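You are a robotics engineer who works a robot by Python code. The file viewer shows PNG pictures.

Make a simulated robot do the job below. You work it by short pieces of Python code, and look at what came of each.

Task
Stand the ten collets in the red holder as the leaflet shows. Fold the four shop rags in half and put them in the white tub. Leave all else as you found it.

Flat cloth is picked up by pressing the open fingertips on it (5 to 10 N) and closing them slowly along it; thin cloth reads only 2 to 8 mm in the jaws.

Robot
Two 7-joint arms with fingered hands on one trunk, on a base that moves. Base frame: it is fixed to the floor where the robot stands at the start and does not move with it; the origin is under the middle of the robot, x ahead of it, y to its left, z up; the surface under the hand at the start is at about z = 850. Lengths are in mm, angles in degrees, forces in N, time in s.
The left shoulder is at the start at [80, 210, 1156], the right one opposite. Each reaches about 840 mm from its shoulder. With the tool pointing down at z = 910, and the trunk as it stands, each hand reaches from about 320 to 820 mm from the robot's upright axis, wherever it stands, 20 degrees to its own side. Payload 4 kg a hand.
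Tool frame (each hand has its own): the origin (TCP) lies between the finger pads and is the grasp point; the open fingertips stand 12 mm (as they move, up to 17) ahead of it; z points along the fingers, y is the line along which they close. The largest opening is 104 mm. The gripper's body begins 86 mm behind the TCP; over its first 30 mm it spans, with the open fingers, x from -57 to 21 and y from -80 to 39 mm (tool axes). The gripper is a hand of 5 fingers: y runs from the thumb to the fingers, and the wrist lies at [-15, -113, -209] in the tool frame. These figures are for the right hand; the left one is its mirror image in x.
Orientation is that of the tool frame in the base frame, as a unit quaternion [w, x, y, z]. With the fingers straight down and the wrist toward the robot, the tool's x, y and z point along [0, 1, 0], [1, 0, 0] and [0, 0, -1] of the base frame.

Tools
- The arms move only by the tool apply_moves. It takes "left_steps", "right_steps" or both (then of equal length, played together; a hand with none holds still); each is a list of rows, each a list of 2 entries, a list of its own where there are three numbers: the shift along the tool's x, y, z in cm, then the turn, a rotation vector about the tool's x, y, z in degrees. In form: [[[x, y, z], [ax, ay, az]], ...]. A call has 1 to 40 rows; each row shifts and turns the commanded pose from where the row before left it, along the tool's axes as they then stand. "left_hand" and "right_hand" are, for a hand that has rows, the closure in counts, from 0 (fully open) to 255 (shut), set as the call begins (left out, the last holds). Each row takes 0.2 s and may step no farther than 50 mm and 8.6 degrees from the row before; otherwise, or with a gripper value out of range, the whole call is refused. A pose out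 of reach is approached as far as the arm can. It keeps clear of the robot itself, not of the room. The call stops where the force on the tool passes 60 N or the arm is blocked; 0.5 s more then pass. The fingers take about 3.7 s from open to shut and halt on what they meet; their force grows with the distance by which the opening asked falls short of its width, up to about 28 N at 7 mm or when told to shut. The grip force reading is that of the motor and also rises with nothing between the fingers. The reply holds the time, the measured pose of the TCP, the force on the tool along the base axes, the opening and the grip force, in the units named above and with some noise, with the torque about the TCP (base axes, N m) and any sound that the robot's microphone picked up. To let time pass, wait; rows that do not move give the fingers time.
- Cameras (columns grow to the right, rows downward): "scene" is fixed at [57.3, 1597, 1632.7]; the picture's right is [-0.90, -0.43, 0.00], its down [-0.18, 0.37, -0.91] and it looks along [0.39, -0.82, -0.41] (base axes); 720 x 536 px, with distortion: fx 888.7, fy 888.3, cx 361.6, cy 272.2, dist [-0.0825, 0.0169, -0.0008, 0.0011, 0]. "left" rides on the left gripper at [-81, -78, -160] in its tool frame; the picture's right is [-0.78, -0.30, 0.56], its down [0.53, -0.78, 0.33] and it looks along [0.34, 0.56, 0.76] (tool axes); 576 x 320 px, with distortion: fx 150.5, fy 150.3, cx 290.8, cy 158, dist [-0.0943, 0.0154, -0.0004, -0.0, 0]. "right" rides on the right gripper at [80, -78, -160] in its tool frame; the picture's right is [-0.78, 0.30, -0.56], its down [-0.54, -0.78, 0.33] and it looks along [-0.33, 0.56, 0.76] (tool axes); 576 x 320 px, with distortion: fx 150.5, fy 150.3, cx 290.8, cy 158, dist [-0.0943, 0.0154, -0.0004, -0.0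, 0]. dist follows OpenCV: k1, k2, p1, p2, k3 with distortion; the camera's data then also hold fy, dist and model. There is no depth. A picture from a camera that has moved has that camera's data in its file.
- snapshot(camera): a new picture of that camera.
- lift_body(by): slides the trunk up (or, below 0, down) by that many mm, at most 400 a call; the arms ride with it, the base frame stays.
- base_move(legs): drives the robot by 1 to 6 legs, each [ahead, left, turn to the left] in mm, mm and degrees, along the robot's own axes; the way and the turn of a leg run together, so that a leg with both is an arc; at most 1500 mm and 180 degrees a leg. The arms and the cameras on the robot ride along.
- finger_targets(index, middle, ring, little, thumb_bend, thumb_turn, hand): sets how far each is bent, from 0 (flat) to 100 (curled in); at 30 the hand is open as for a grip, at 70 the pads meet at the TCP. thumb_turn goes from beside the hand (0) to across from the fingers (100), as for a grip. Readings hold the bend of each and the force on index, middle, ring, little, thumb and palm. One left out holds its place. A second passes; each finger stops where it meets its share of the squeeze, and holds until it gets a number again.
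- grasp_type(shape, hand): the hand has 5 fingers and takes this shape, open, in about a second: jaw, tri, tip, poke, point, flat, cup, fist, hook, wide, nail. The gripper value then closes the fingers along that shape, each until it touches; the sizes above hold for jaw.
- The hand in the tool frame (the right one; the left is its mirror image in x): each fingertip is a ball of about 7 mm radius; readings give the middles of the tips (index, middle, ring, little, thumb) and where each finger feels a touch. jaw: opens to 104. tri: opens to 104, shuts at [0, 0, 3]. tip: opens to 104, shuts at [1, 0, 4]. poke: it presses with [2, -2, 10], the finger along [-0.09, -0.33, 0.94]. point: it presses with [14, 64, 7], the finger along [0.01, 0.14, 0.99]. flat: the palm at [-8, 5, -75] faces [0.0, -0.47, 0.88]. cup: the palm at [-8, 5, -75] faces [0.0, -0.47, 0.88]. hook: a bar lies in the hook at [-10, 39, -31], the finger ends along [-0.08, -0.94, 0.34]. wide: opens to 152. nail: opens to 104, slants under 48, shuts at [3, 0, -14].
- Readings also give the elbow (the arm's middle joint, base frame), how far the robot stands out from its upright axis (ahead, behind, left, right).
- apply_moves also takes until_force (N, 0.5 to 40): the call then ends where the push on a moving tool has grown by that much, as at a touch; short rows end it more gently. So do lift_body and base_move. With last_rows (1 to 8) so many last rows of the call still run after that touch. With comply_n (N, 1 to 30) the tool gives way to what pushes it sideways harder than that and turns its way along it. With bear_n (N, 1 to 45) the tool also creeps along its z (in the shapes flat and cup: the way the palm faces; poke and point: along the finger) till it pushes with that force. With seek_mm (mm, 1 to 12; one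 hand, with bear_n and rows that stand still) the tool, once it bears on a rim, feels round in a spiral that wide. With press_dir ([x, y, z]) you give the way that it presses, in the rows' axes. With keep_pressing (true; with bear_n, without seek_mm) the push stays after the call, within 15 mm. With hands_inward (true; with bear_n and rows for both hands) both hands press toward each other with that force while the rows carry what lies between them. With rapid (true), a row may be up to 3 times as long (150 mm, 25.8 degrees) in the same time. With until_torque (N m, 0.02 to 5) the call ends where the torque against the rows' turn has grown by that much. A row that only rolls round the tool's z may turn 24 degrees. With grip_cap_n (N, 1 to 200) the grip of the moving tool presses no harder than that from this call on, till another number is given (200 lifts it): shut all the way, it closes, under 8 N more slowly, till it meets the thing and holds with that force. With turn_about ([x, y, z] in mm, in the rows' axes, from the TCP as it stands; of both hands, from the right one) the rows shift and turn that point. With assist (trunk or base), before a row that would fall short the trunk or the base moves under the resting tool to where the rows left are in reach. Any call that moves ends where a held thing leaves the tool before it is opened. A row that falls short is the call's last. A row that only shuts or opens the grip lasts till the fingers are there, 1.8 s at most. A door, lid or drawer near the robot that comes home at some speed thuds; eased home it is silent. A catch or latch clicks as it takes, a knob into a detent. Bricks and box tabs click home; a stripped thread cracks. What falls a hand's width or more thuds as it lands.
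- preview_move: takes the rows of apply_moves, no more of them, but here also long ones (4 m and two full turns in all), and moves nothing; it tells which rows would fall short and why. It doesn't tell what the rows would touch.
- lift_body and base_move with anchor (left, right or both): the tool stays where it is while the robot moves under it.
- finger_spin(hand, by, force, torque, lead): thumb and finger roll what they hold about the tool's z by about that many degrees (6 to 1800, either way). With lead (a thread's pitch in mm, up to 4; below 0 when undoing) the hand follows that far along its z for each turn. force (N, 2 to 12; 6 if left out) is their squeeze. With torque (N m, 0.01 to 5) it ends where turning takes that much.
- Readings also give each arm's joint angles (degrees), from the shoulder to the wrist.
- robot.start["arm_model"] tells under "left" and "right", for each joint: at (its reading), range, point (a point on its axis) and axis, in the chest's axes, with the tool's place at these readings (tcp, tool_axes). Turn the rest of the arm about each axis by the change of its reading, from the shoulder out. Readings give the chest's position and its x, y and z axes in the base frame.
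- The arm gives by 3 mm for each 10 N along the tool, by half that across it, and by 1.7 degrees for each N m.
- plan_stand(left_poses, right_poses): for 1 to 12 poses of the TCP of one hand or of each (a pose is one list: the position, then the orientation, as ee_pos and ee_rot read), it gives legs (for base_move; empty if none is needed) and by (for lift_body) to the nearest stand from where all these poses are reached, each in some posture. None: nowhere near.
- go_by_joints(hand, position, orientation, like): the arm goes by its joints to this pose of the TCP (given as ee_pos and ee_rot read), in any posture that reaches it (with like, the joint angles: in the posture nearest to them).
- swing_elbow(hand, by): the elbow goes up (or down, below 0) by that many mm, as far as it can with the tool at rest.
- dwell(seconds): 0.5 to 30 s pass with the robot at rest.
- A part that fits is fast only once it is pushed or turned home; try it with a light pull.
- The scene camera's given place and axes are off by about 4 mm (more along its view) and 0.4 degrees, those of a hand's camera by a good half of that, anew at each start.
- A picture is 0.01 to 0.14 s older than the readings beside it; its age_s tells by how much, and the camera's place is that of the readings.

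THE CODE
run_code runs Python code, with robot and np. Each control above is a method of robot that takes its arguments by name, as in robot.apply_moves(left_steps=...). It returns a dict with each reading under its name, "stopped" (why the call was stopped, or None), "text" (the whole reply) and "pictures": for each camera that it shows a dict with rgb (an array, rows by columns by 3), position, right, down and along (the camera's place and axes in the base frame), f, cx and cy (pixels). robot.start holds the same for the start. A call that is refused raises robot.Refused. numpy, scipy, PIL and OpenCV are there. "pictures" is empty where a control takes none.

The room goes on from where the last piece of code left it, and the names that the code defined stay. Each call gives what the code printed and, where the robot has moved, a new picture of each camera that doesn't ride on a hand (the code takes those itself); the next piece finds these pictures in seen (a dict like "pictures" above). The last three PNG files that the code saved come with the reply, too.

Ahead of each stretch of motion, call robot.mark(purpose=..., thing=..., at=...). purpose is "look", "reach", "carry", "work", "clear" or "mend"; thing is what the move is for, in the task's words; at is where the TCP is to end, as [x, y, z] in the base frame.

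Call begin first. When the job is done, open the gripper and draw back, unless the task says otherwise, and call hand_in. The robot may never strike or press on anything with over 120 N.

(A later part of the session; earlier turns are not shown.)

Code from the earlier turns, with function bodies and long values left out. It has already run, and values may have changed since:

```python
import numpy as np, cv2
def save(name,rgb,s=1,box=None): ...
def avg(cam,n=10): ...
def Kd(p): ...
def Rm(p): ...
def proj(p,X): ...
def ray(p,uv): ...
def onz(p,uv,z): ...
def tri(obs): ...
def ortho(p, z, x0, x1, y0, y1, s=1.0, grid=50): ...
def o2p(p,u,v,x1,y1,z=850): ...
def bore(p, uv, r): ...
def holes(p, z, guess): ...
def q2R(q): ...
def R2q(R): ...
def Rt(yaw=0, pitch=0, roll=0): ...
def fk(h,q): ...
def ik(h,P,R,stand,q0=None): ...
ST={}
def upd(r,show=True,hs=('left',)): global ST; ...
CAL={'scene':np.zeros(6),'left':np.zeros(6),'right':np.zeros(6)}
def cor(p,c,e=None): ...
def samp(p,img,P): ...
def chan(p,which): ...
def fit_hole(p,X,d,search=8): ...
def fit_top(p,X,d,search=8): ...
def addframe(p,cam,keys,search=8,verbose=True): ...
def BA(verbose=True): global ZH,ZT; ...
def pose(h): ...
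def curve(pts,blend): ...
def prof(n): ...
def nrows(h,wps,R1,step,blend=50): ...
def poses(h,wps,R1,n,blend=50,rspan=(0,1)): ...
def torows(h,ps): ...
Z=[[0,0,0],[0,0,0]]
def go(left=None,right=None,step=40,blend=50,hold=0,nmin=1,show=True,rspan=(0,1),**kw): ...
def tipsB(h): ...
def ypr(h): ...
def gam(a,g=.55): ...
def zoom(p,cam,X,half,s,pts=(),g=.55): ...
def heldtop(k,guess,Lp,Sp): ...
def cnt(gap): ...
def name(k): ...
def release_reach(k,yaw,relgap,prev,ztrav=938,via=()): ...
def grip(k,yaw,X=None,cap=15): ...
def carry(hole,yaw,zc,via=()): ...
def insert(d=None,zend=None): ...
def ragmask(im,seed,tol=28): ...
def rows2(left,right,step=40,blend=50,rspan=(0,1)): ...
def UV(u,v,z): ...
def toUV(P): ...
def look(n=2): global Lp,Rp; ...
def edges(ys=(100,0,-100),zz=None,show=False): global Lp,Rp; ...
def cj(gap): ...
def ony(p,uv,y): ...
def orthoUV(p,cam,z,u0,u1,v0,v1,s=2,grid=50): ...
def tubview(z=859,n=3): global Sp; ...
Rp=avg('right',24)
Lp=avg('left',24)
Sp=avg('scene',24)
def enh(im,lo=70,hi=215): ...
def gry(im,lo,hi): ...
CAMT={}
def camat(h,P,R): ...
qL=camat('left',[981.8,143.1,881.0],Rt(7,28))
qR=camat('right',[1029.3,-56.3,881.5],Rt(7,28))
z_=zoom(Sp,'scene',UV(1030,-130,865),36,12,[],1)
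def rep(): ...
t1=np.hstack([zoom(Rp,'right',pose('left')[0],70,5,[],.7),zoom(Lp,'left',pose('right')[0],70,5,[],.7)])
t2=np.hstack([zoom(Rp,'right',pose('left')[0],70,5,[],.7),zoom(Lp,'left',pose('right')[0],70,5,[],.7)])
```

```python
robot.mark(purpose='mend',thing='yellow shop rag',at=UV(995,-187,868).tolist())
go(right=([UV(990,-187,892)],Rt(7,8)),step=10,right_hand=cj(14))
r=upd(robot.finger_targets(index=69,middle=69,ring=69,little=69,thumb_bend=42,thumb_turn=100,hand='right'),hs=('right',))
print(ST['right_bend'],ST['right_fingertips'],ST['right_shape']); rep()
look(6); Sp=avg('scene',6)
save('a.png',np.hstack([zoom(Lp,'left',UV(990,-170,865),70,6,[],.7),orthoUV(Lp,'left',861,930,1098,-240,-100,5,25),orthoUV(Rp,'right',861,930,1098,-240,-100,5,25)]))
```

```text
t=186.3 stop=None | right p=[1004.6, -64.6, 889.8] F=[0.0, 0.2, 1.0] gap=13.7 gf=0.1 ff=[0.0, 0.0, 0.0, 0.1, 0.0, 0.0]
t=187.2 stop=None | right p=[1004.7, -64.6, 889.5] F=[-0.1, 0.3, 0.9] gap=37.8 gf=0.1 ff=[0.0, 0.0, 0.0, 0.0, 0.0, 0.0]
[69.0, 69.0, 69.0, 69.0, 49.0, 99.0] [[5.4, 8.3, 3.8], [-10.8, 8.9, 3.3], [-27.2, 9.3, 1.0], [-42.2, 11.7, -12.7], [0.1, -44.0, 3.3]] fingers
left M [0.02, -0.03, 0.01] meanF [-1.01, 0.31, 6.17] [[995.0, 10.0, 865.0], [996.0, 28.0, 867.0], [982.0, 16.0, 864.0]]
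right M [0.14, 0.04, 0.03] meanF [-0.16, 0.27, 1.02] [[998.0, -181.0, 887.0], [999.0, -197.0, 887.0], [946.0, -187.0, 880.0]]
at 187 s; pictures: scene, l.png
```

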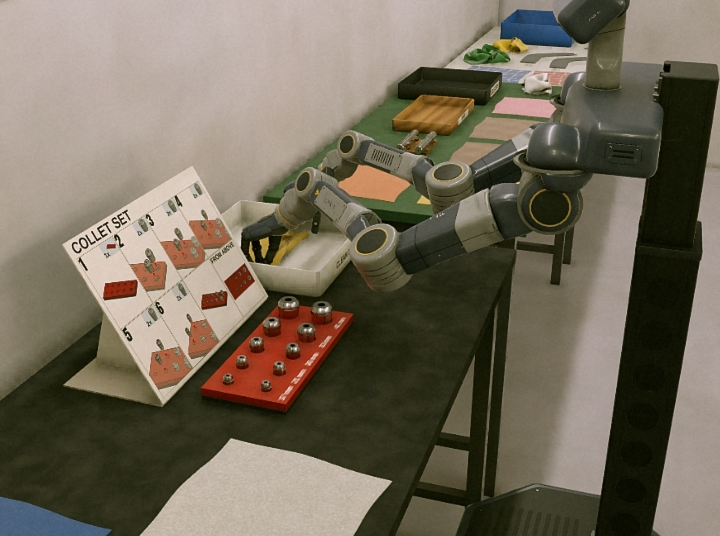

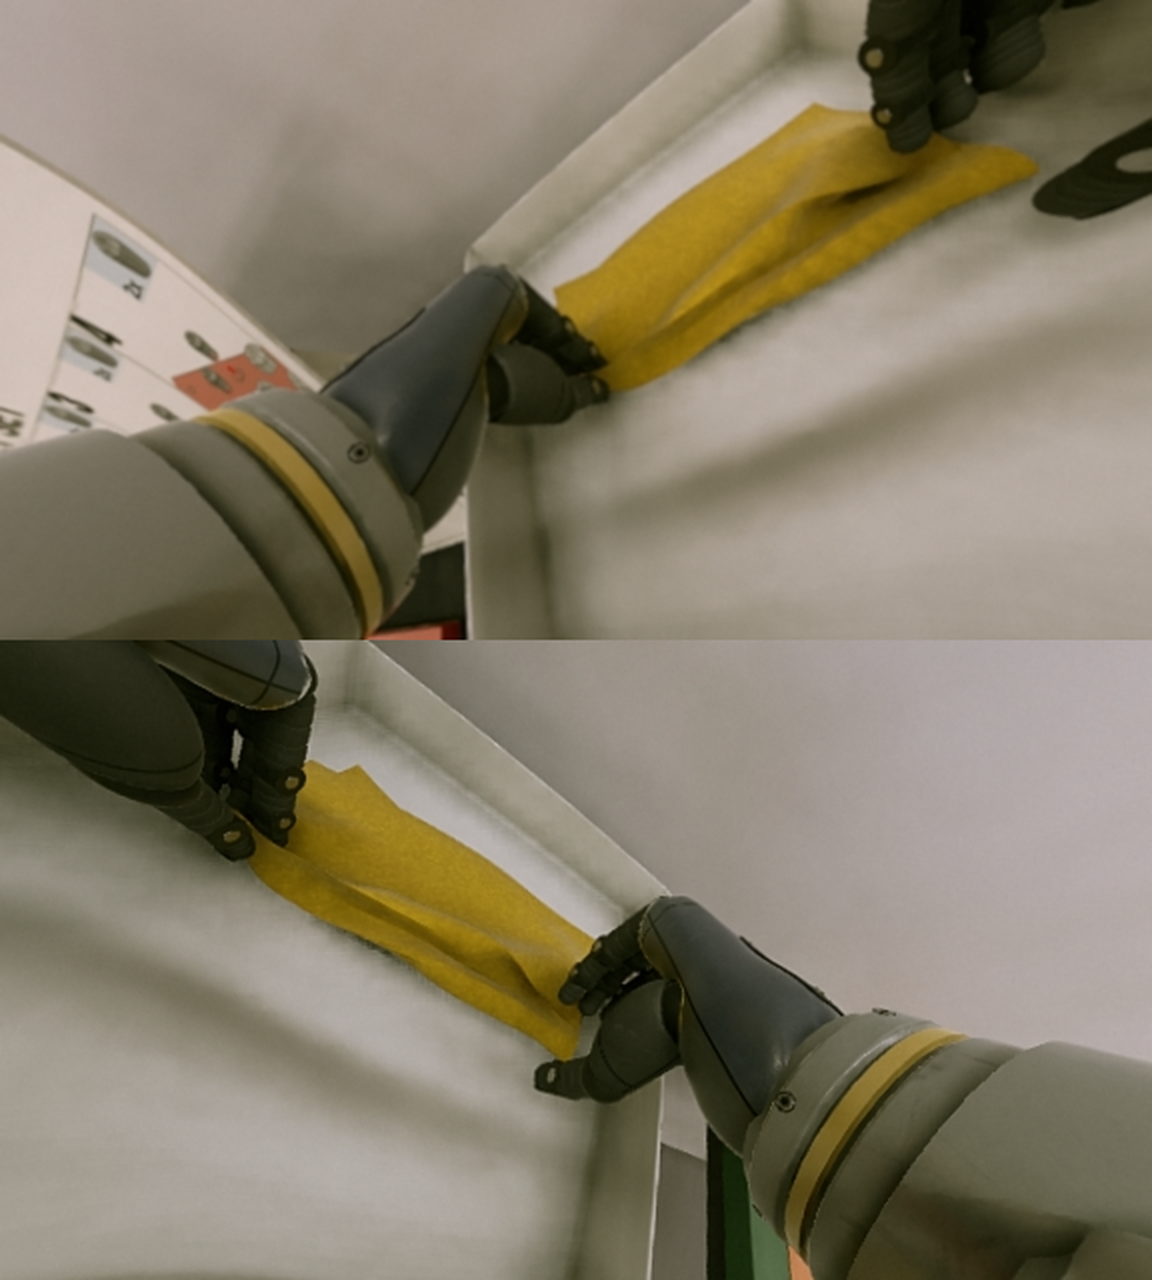

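```python
save('a.png',np.hstack([orthoUV(Lp,'left',861,930,1110,-240,-90,5,25),orthoUV(Rp,'right',861,930,1110,-240,-90,5,25)]))
save('b.png',zoom(Lp,'left',UV(990,-170,865),70,7,[],.7))
```

```text
at 187 s; pictures: a.png, b.png
```

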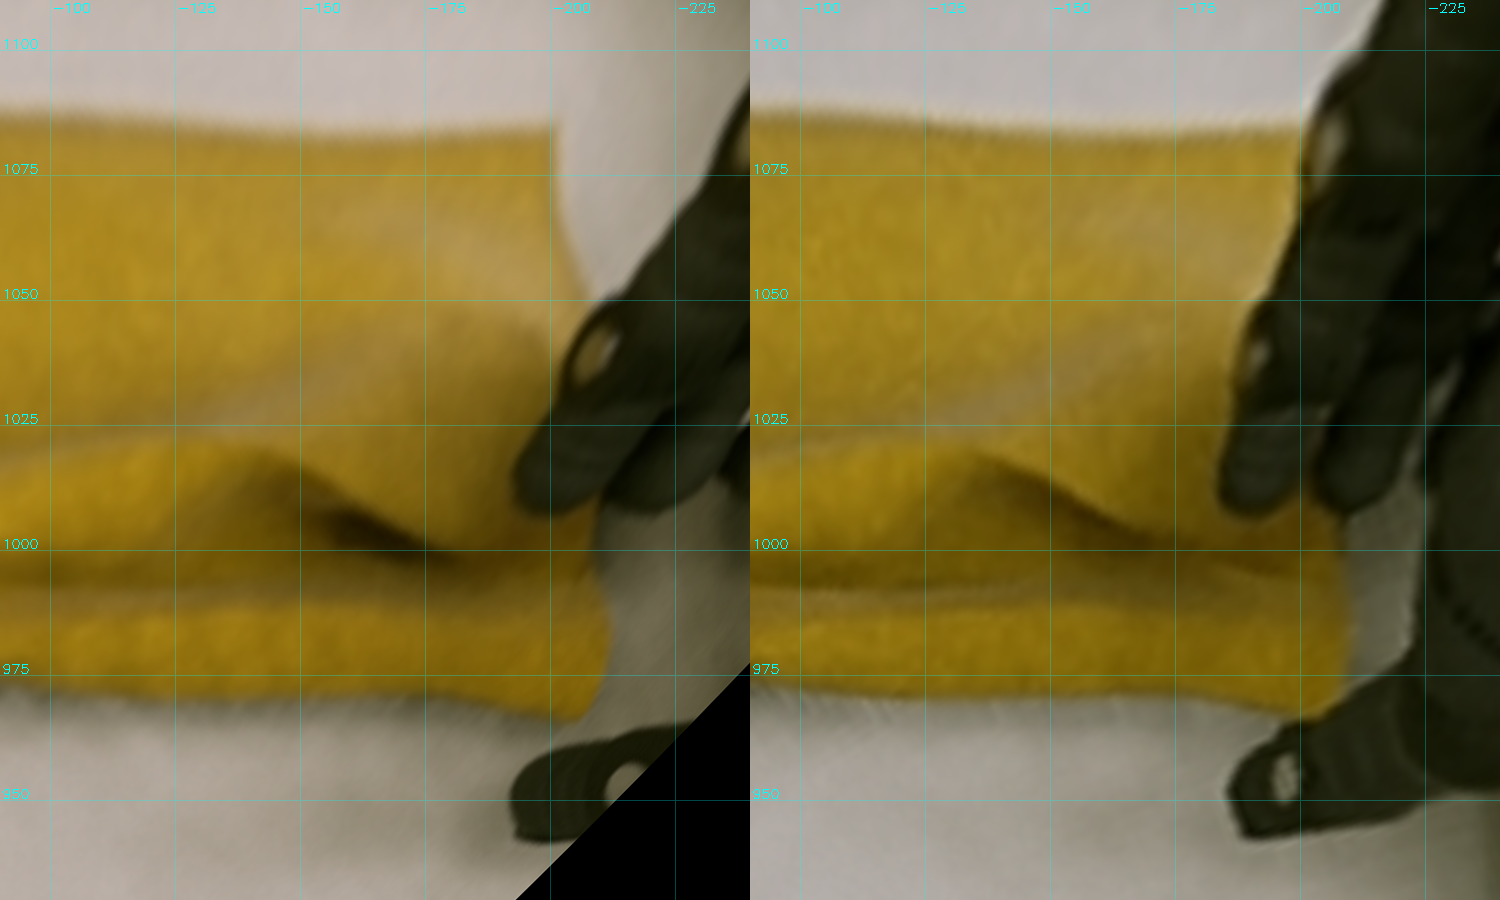

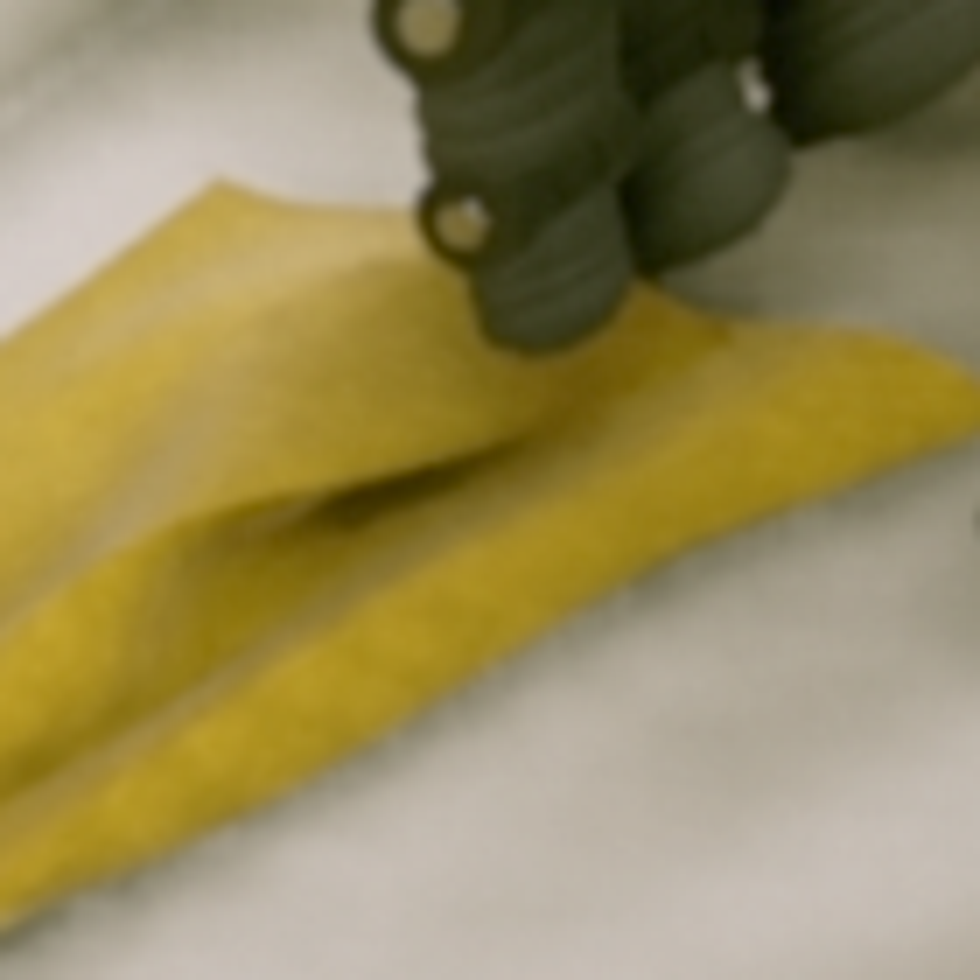

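```python
go(right=([UV(1003,-185,880),UV(1003,-185,874)],Rt(7,7)),step=10)
upd(robot.apply_moves(right_steps=[Z]*6,bear_n=7),hs=('right',)); rep()
look(1); t1=zoom(Lp,'left',UV(990,-170,865),70,5,[],.7)
upd(robot.finger_targets(thumb_bend=68,hand='right'),hs=('right',)); rep(); print(ST['right_bend'])
look(2); t2=zoom(Lp,'left',UV(990,-170,865),70,5,[],.7)
save('a.png',np.hstack([t1,t2]))
```

```text
t=188.2 stop=None | right p=[1018.4, -61.5, 873.8] F=[-0.8, -0.2, 0.5] gap=37.8 gf=0.1 ff=[0.1, 0.1, 0.0, 0.0, 0.0, 0.0]
t=189.9 stop=None | right p=[1019.6, -60.8, 870.8] F=[2.0, 0.7, 7.1] gap=38.9 gf=3.3 ff=[0.0, 0.0, 0.0, 0.0, 6.9, 0.1]
left M [0.02, -0.02, 0.0] meanF [-0.6, 0.29, 5.84] [[995.0, 10.0, 865.0], [996.0, 28.0, 867.0], [982.0, 17.0, 863.0]]
right M [-0.02, 0.49, 0.14] meanF [-0.76, 0.19, 5.5] [[1013.0, -179.0, 868.0], [1014.0, -195.0, 869.0], [961.0, -184.0, 862.0]]
t=191.0 stop=None | right p=[1019.2, -60.8, 868.2] F=[0.2, 1.2, 3.6] gap=13.7 gf=0.1 ff=[0.0, 0.0, 0.0, 0.0, 0.0, 0.0]
left M [0.02, -0.04, 0.02] meanF [-1.03, 0.26, 5.96] [[995.0, 10.0, 865.0], [996.0, 28.0, 867.0], [982.0, 17.0, 864.0]]
right M [-0.05, 0.09, 0.17] meanF [-0.01, 0.69, 5.55] [[1013.0, -179.0, 865.0], [1013.0, -195.0, 866.0], [988.0, -191.0, 866.0]]
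[69.0, 69.0, 69.0, 69.0, 59.0, 100.0]
at 191 s; pictures: scene, l.png, a.png
```

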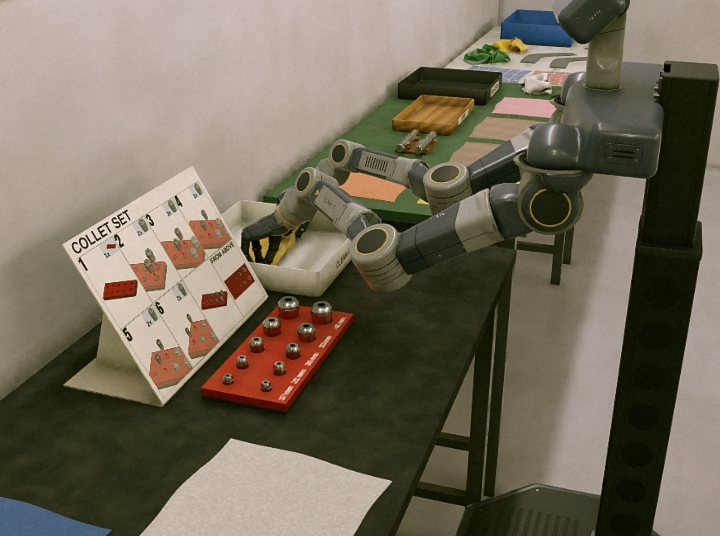

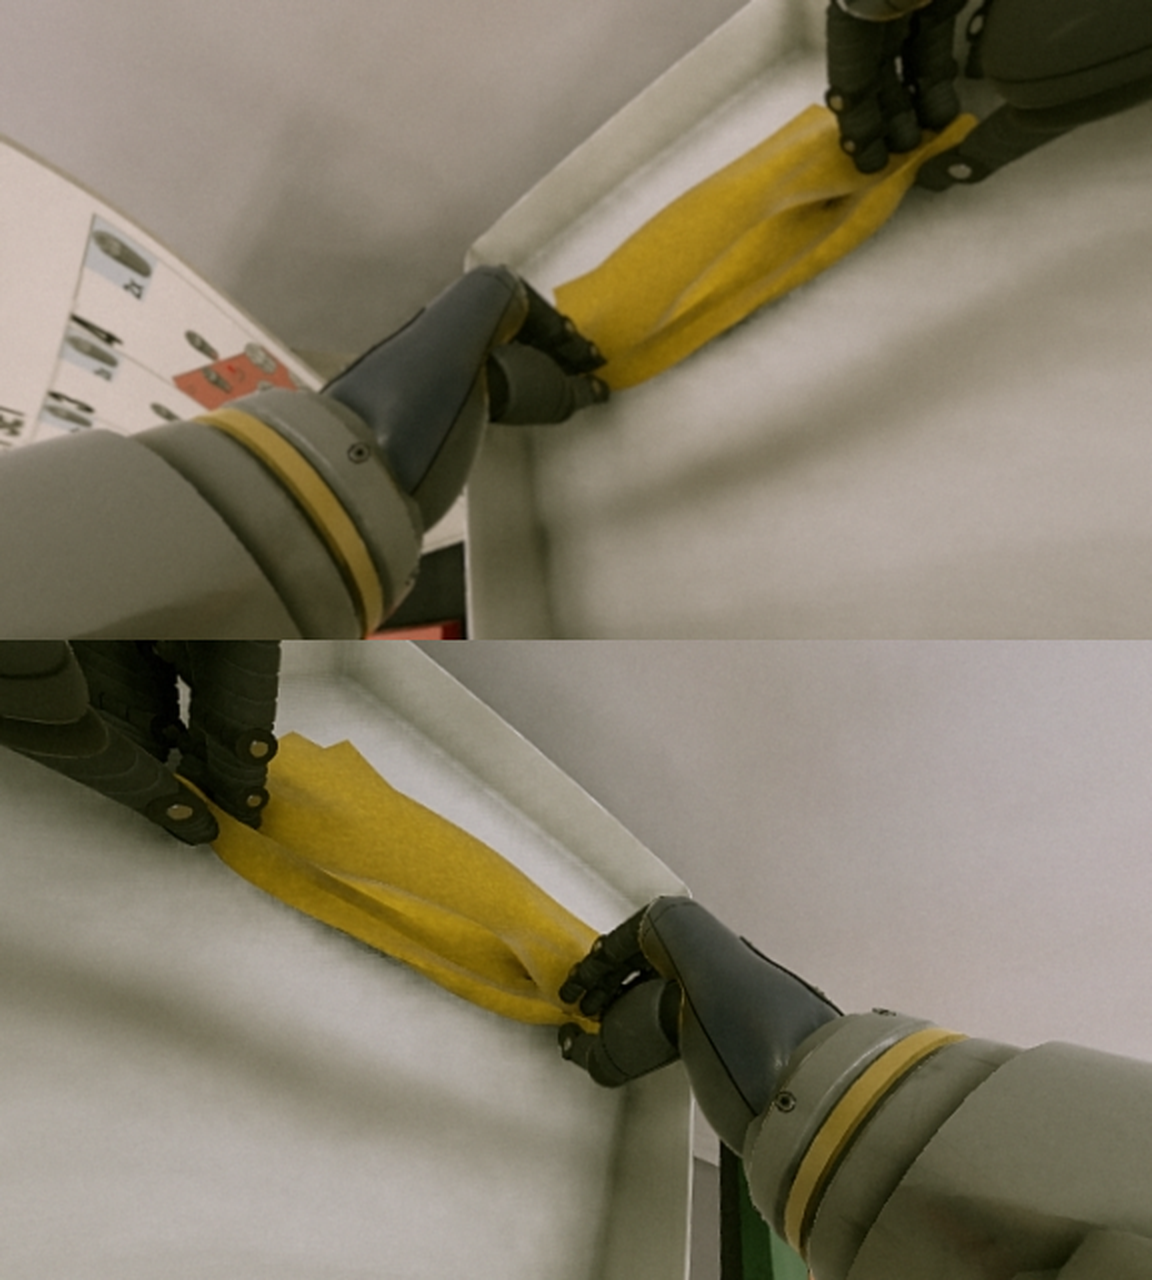

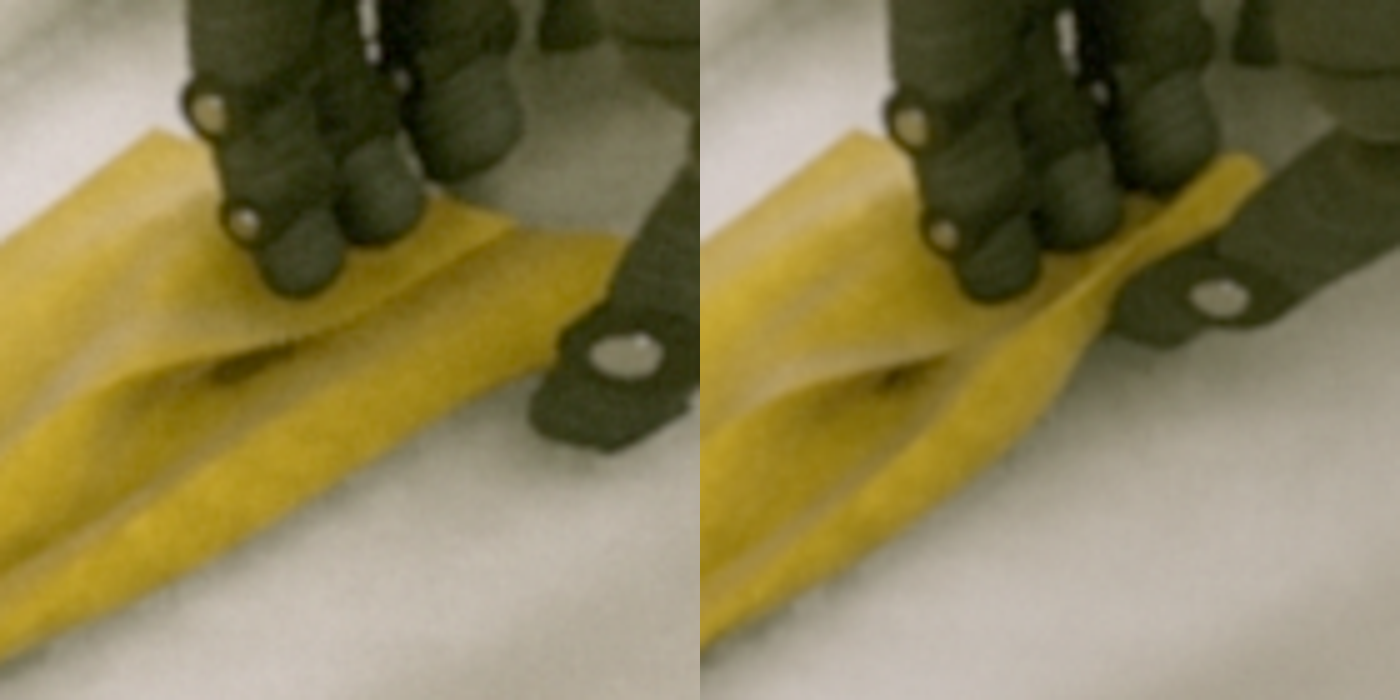

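```python
p,R=pose('right'); t=toUV(p)
go(right=([UV(t[0]-1,t[1],t[2]+4.5)],None),step=5)
upd(robot.apply_moves(right_steps=torows('right',[(UV(t[0]-3,t[1],t[2]+4),R),(UV(t[0]-6,t[1],t[2]+4),R)])+[Z]*3,right_hand=255),hs=('right',)); rep(); print(ST['right_fingertips'],ST['right_shape'])
look(2); save('a.png',np.hstack([zoom(Lp,'left',UV(990,-170,865),70,5,[],.7),zoom(Rp,'right',UV(990,-170,865),50,7,[],.7)]))
```

```text
t=191.9 stop=None | right p=[1018.2, -61.6, 870.5] F=[-0.2, 0.4, 1.0] gap=11.2 gf=0.1 ff=[0.1, 0.1, 0.0, 0.1, 0.0, 0.0]
t=193.1 stop=None | right p=[1012.6, -60.8, 873.5] F=[0.3, 0.3, 2.5] gap=0.0 gf=28.2 ff=[0.0, 0.1, 0.0, 0.0, 0.1, 0.0]
left M [0.03, -0.05, 0.02] meanF [-1.07, 0.45, 5.86] [[995.0, 10.0, 865.0], [996.0, 28.0, 867.0], [982.0, 17.0, 864.0]]
right M [0.06, 0.18, 0.11] meanF [0.47, 0.33, 2.21] [[999.0, -177.0, 870.0], [1001.0, -195.0, 868.0], [986.0, -184.0, 868.0]]
[[7.0, 0.7, 3.3], [-11.2, 3.0, 5.7], [-27.0, -0.4, 1.1], [-43.4, 0.4, -11.6], [0.2, -11.9, 3.8]] jaw
at 193 s; pictures: scene, l.png, a.png
```

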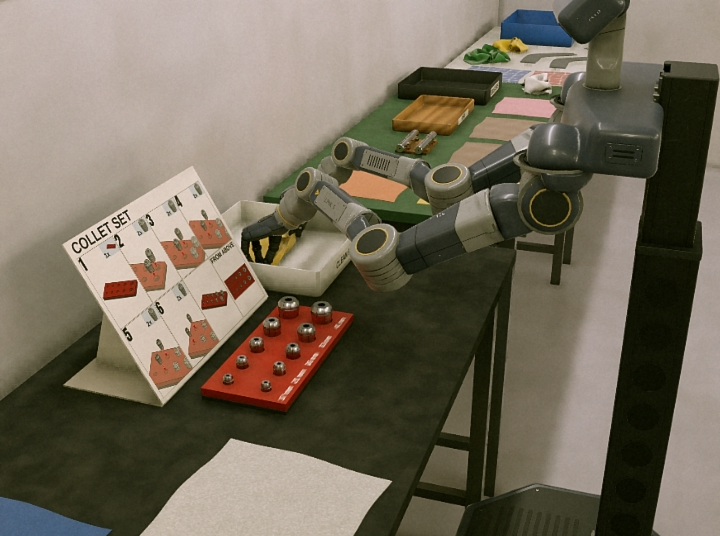

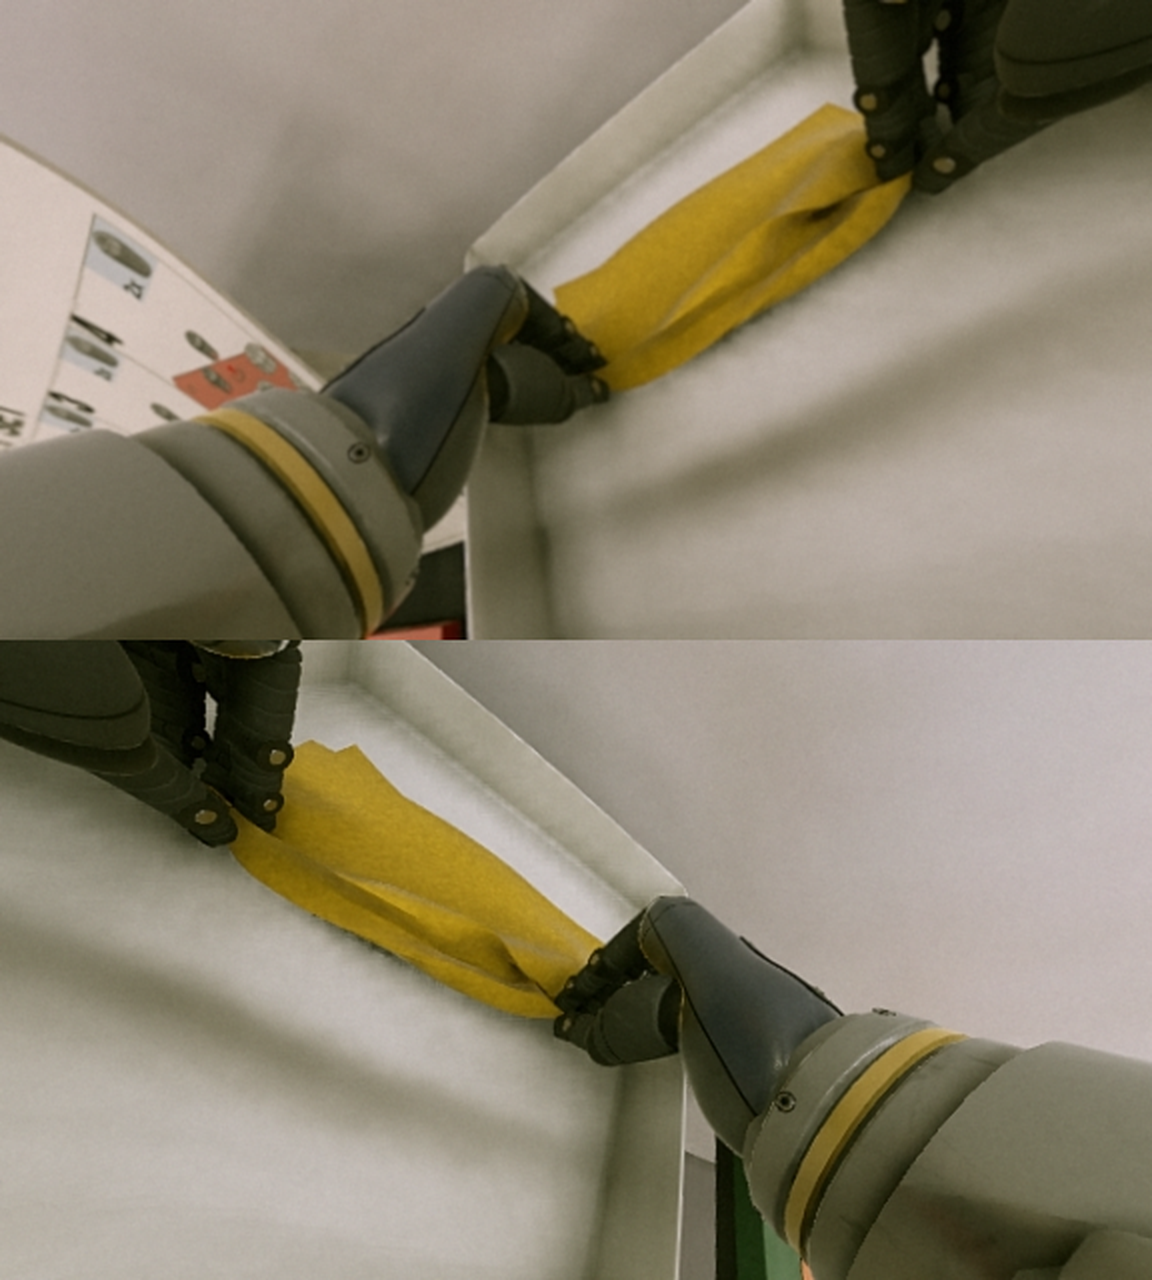

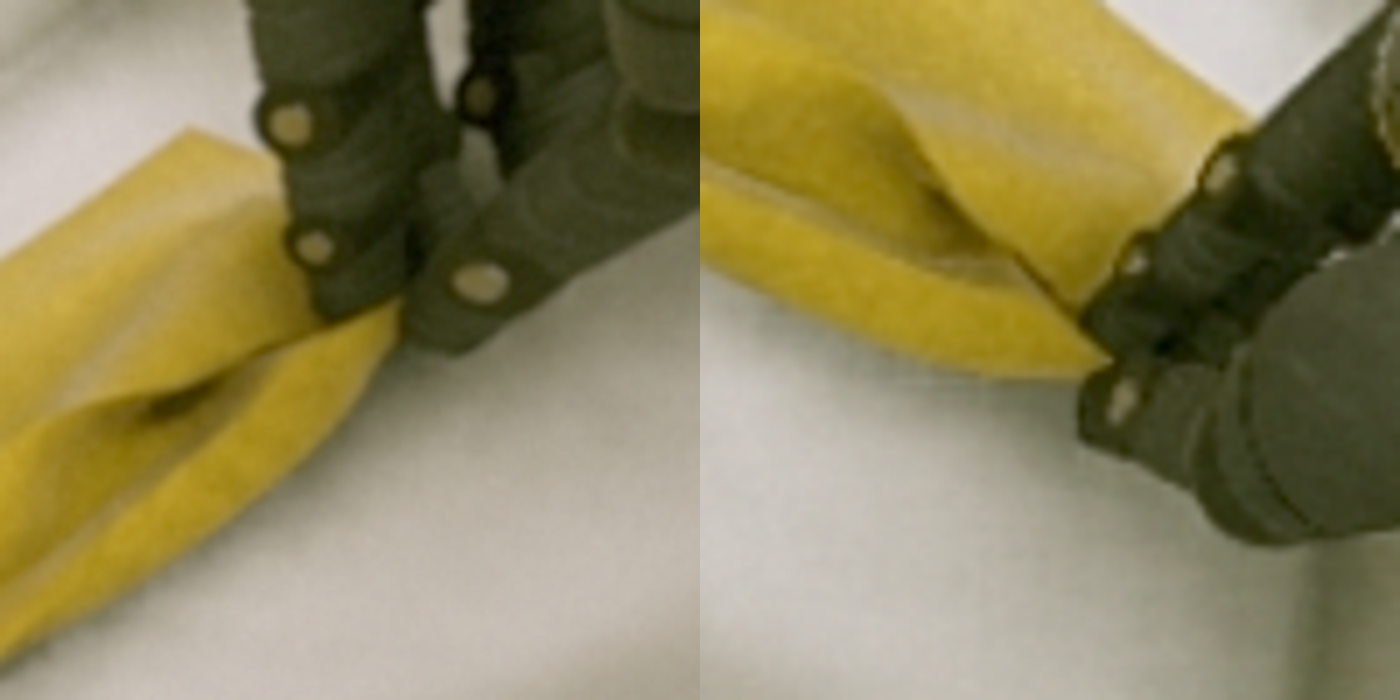

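```python
robot.mark(purpose='mend',thing='yellow shop rag',at=UV(1120,20,1000).tolist())
go(left=([UV(992,17,890),UV(1010,18,920)],Rt(7,10)),right=([UV(998,-185,890),UV(1012,-185,920)],Rt(7,10)),step=10)
look(2)
```

```text
t=195.1 stop=None | left p=[1000.4, 141.3, 917.4] F=[-0.7, 1.4, 3.6] gap=0.0 gf=28.4 ff=[0.0, 0.0, 0.1, 0.1, 0.0, 0.1] | right p=[1028.0, -60.6, 919.0] F=[0.3, 0.3, 1.3] gap=0.0 gf=28.6 ff=[0.0, 0.0, 0.1, 0.0, 0.1, 0.0]
at 195 s; pictures: scene, l.png
```

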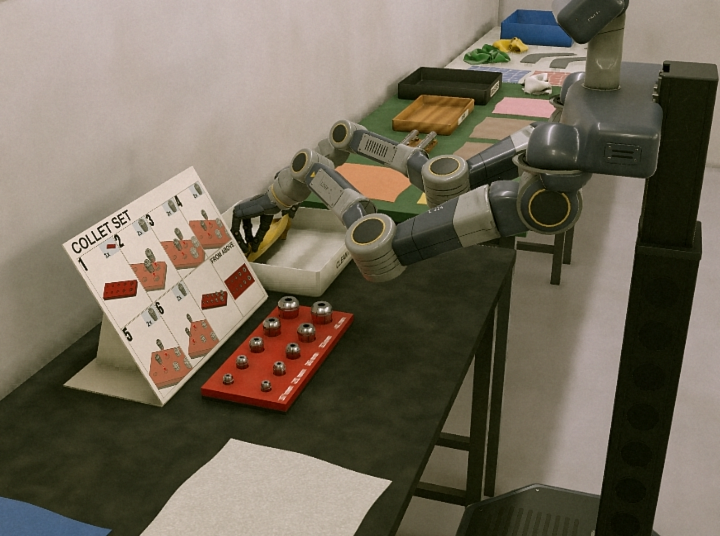

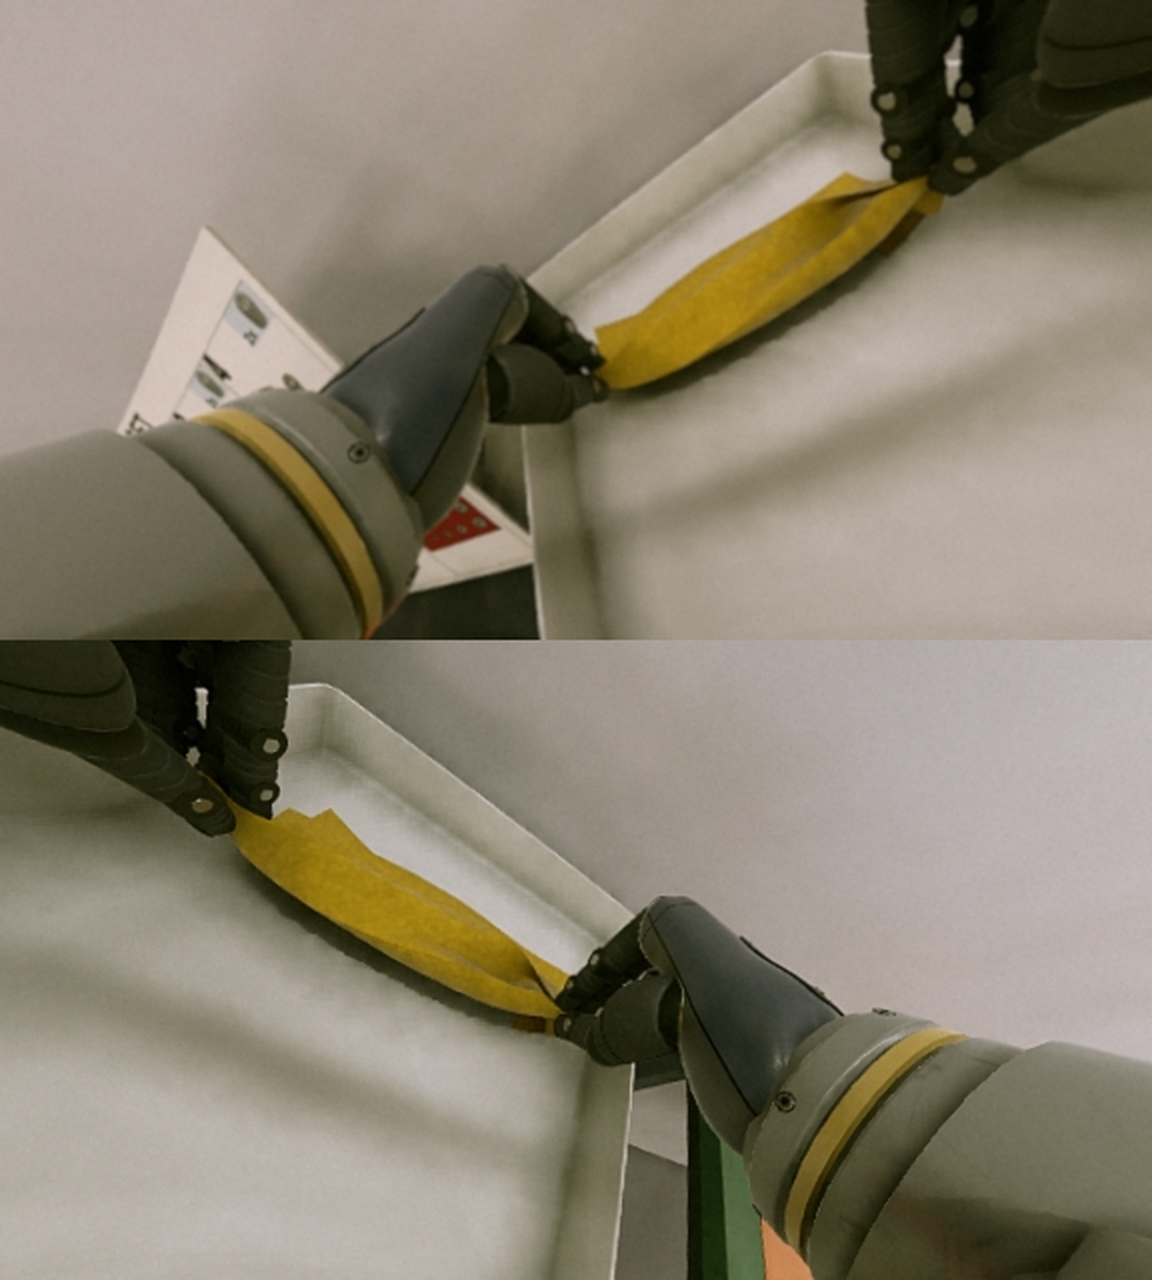

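```python
go(left=([UV(1060,19,985),UV(1120,20,1000)],Rt(7,22)),right=([UV(1060,-184,985),UV(1120,-183,1000)],Rt(7,22)),step=14,hold=2)
look(3); Sp=avg('scene',3)
save('a.png',zoom(Sp,'scene',UV(1080,-100,920),60,9,[],.9))
```

```text
t=198.6 stop=None | left p=[1109.3, 155.2, 999.8] F=[-0.5, 3.3, 3.4] gap=0.0 gf=28.6 ff=[0.0, 0.0, 0.0, 0.0, 0.0, 0.0] | right p=[1133.3, -45.3, 1000.8] F=[0.0, 0.0, 0.1] gap=0.0 gf=28.0 ff=[0.1, 0.1, 0.0, 0.0, 0.0, 0.0]
at 200 s; pictures: scene, l.png, a.png
```

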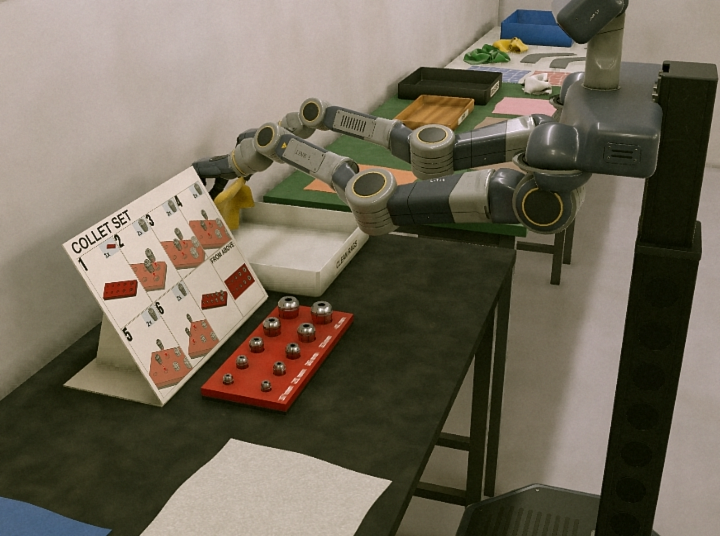

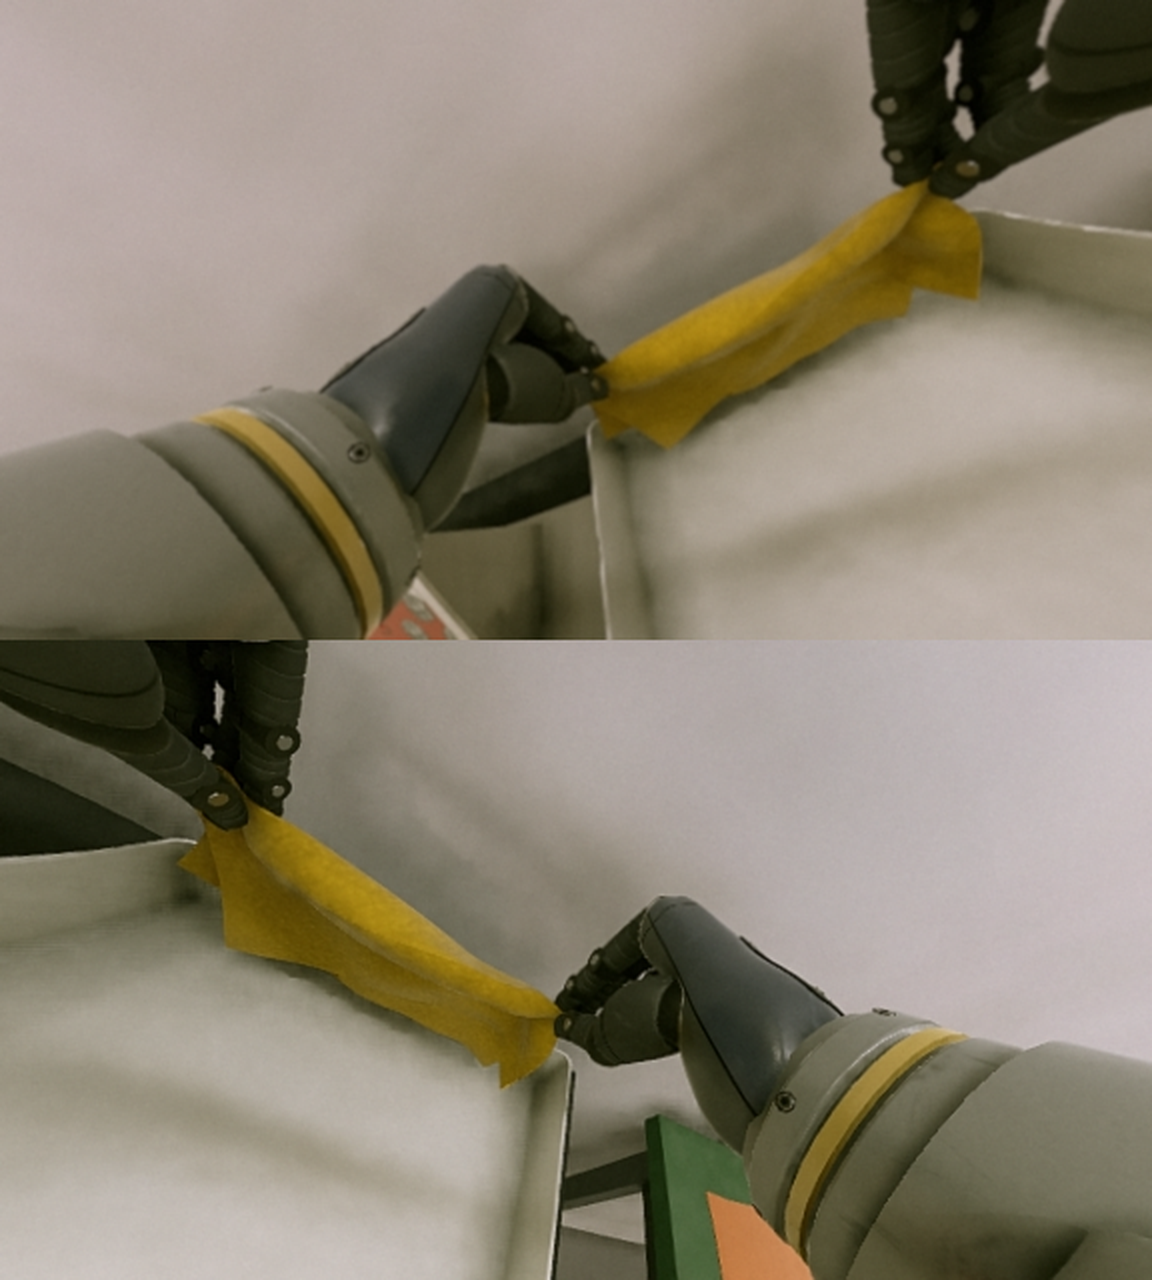

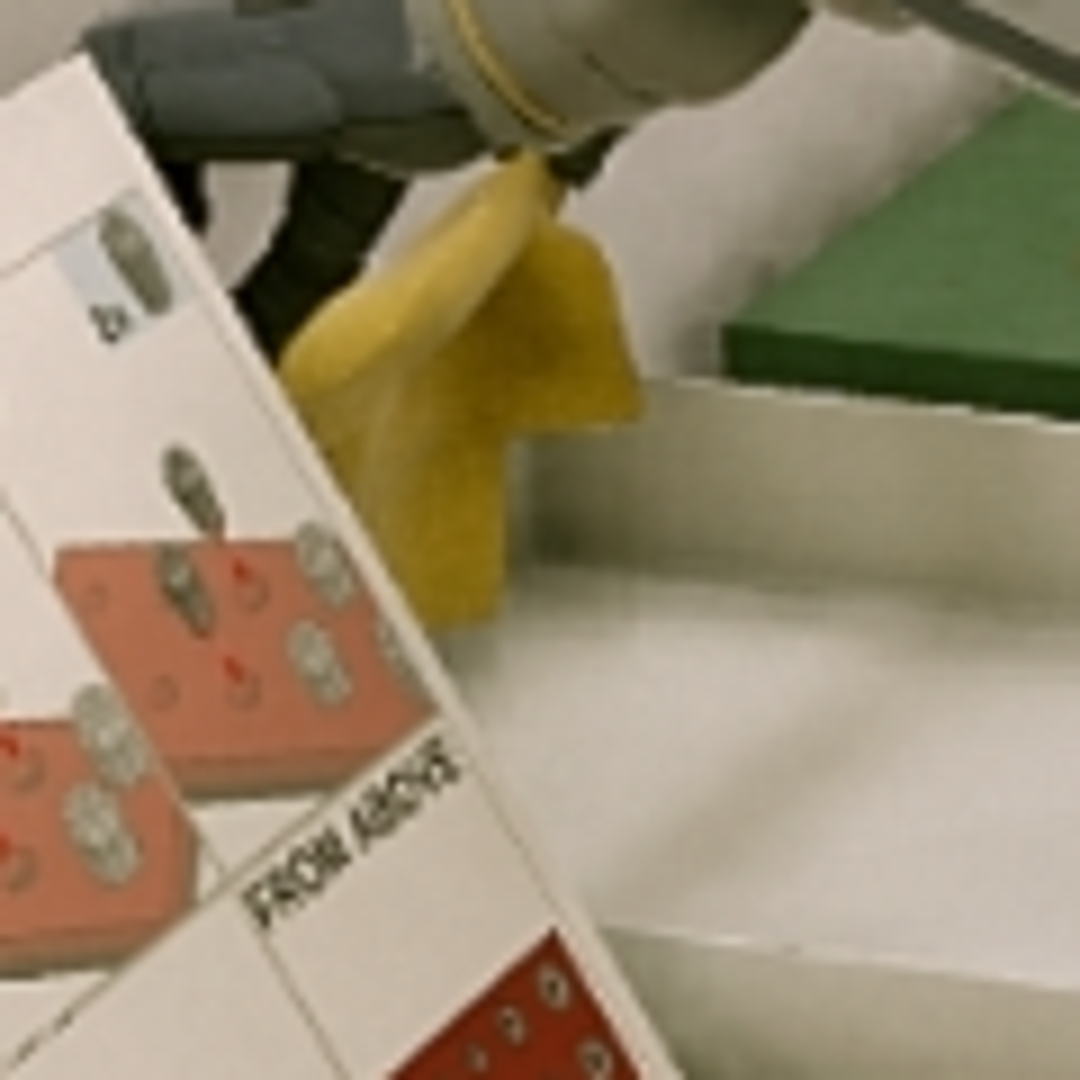

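```python
qS=cor(Sp,CAL['scene']); qL=cor(Lp,CAL['left']); qR=cor(Rp,CAL['right'])
c=proj(qS,UV(1080,-100,920))[0]; o=np.array([int(c[0]-60),int(c[1]-60)])
for a_,b_,s_ in (((604,440),(177,224),None),((669,448),(227,306),None),((906,316),(477,420),(500,622)),((977,298),(502,450),(640,418))):
    ob=[(qL,np.array(a_)/2-.5),(qR,np.array(b_)/2-.5)]
    if s_: ob.append((qS,np.array(s_)/9+o-.5))
    X,res=tri(ob); print(toUV(X).round(0),res)
save('a.png',np.hstack([zoom(Lp,'left',UV(1115,-170,940),55,7,[],.7),zoom(Rp,'right',UV(1115,-170,940),55,7,[],.7)]))
save('b.png',np.hstack([zoom(Lp,'left',UV(1115,10,940),55,7,[],.7),zoom(Rp,'right',UV(1115,10,940),55,7,[],.7)]))
```

```text
[1139.   75.  905.] [array([0., 0.]), array([ 0.1, -0. ])]
[1120.   27.  878.] [array([0.1, 0.3]), array([ 0.3, -0.2])]
[1135. -175.  868.] [array([-3.5,  1.9]), array([1.5, 2.6]), array([-0.8, -1. ])]
[1092. -180.  926.] [array([-0.4,  0.5]), array([ 0.4, -0.4]), array([0.2, 0. ])]
at 200 s; pictures: a.png, b.png
```

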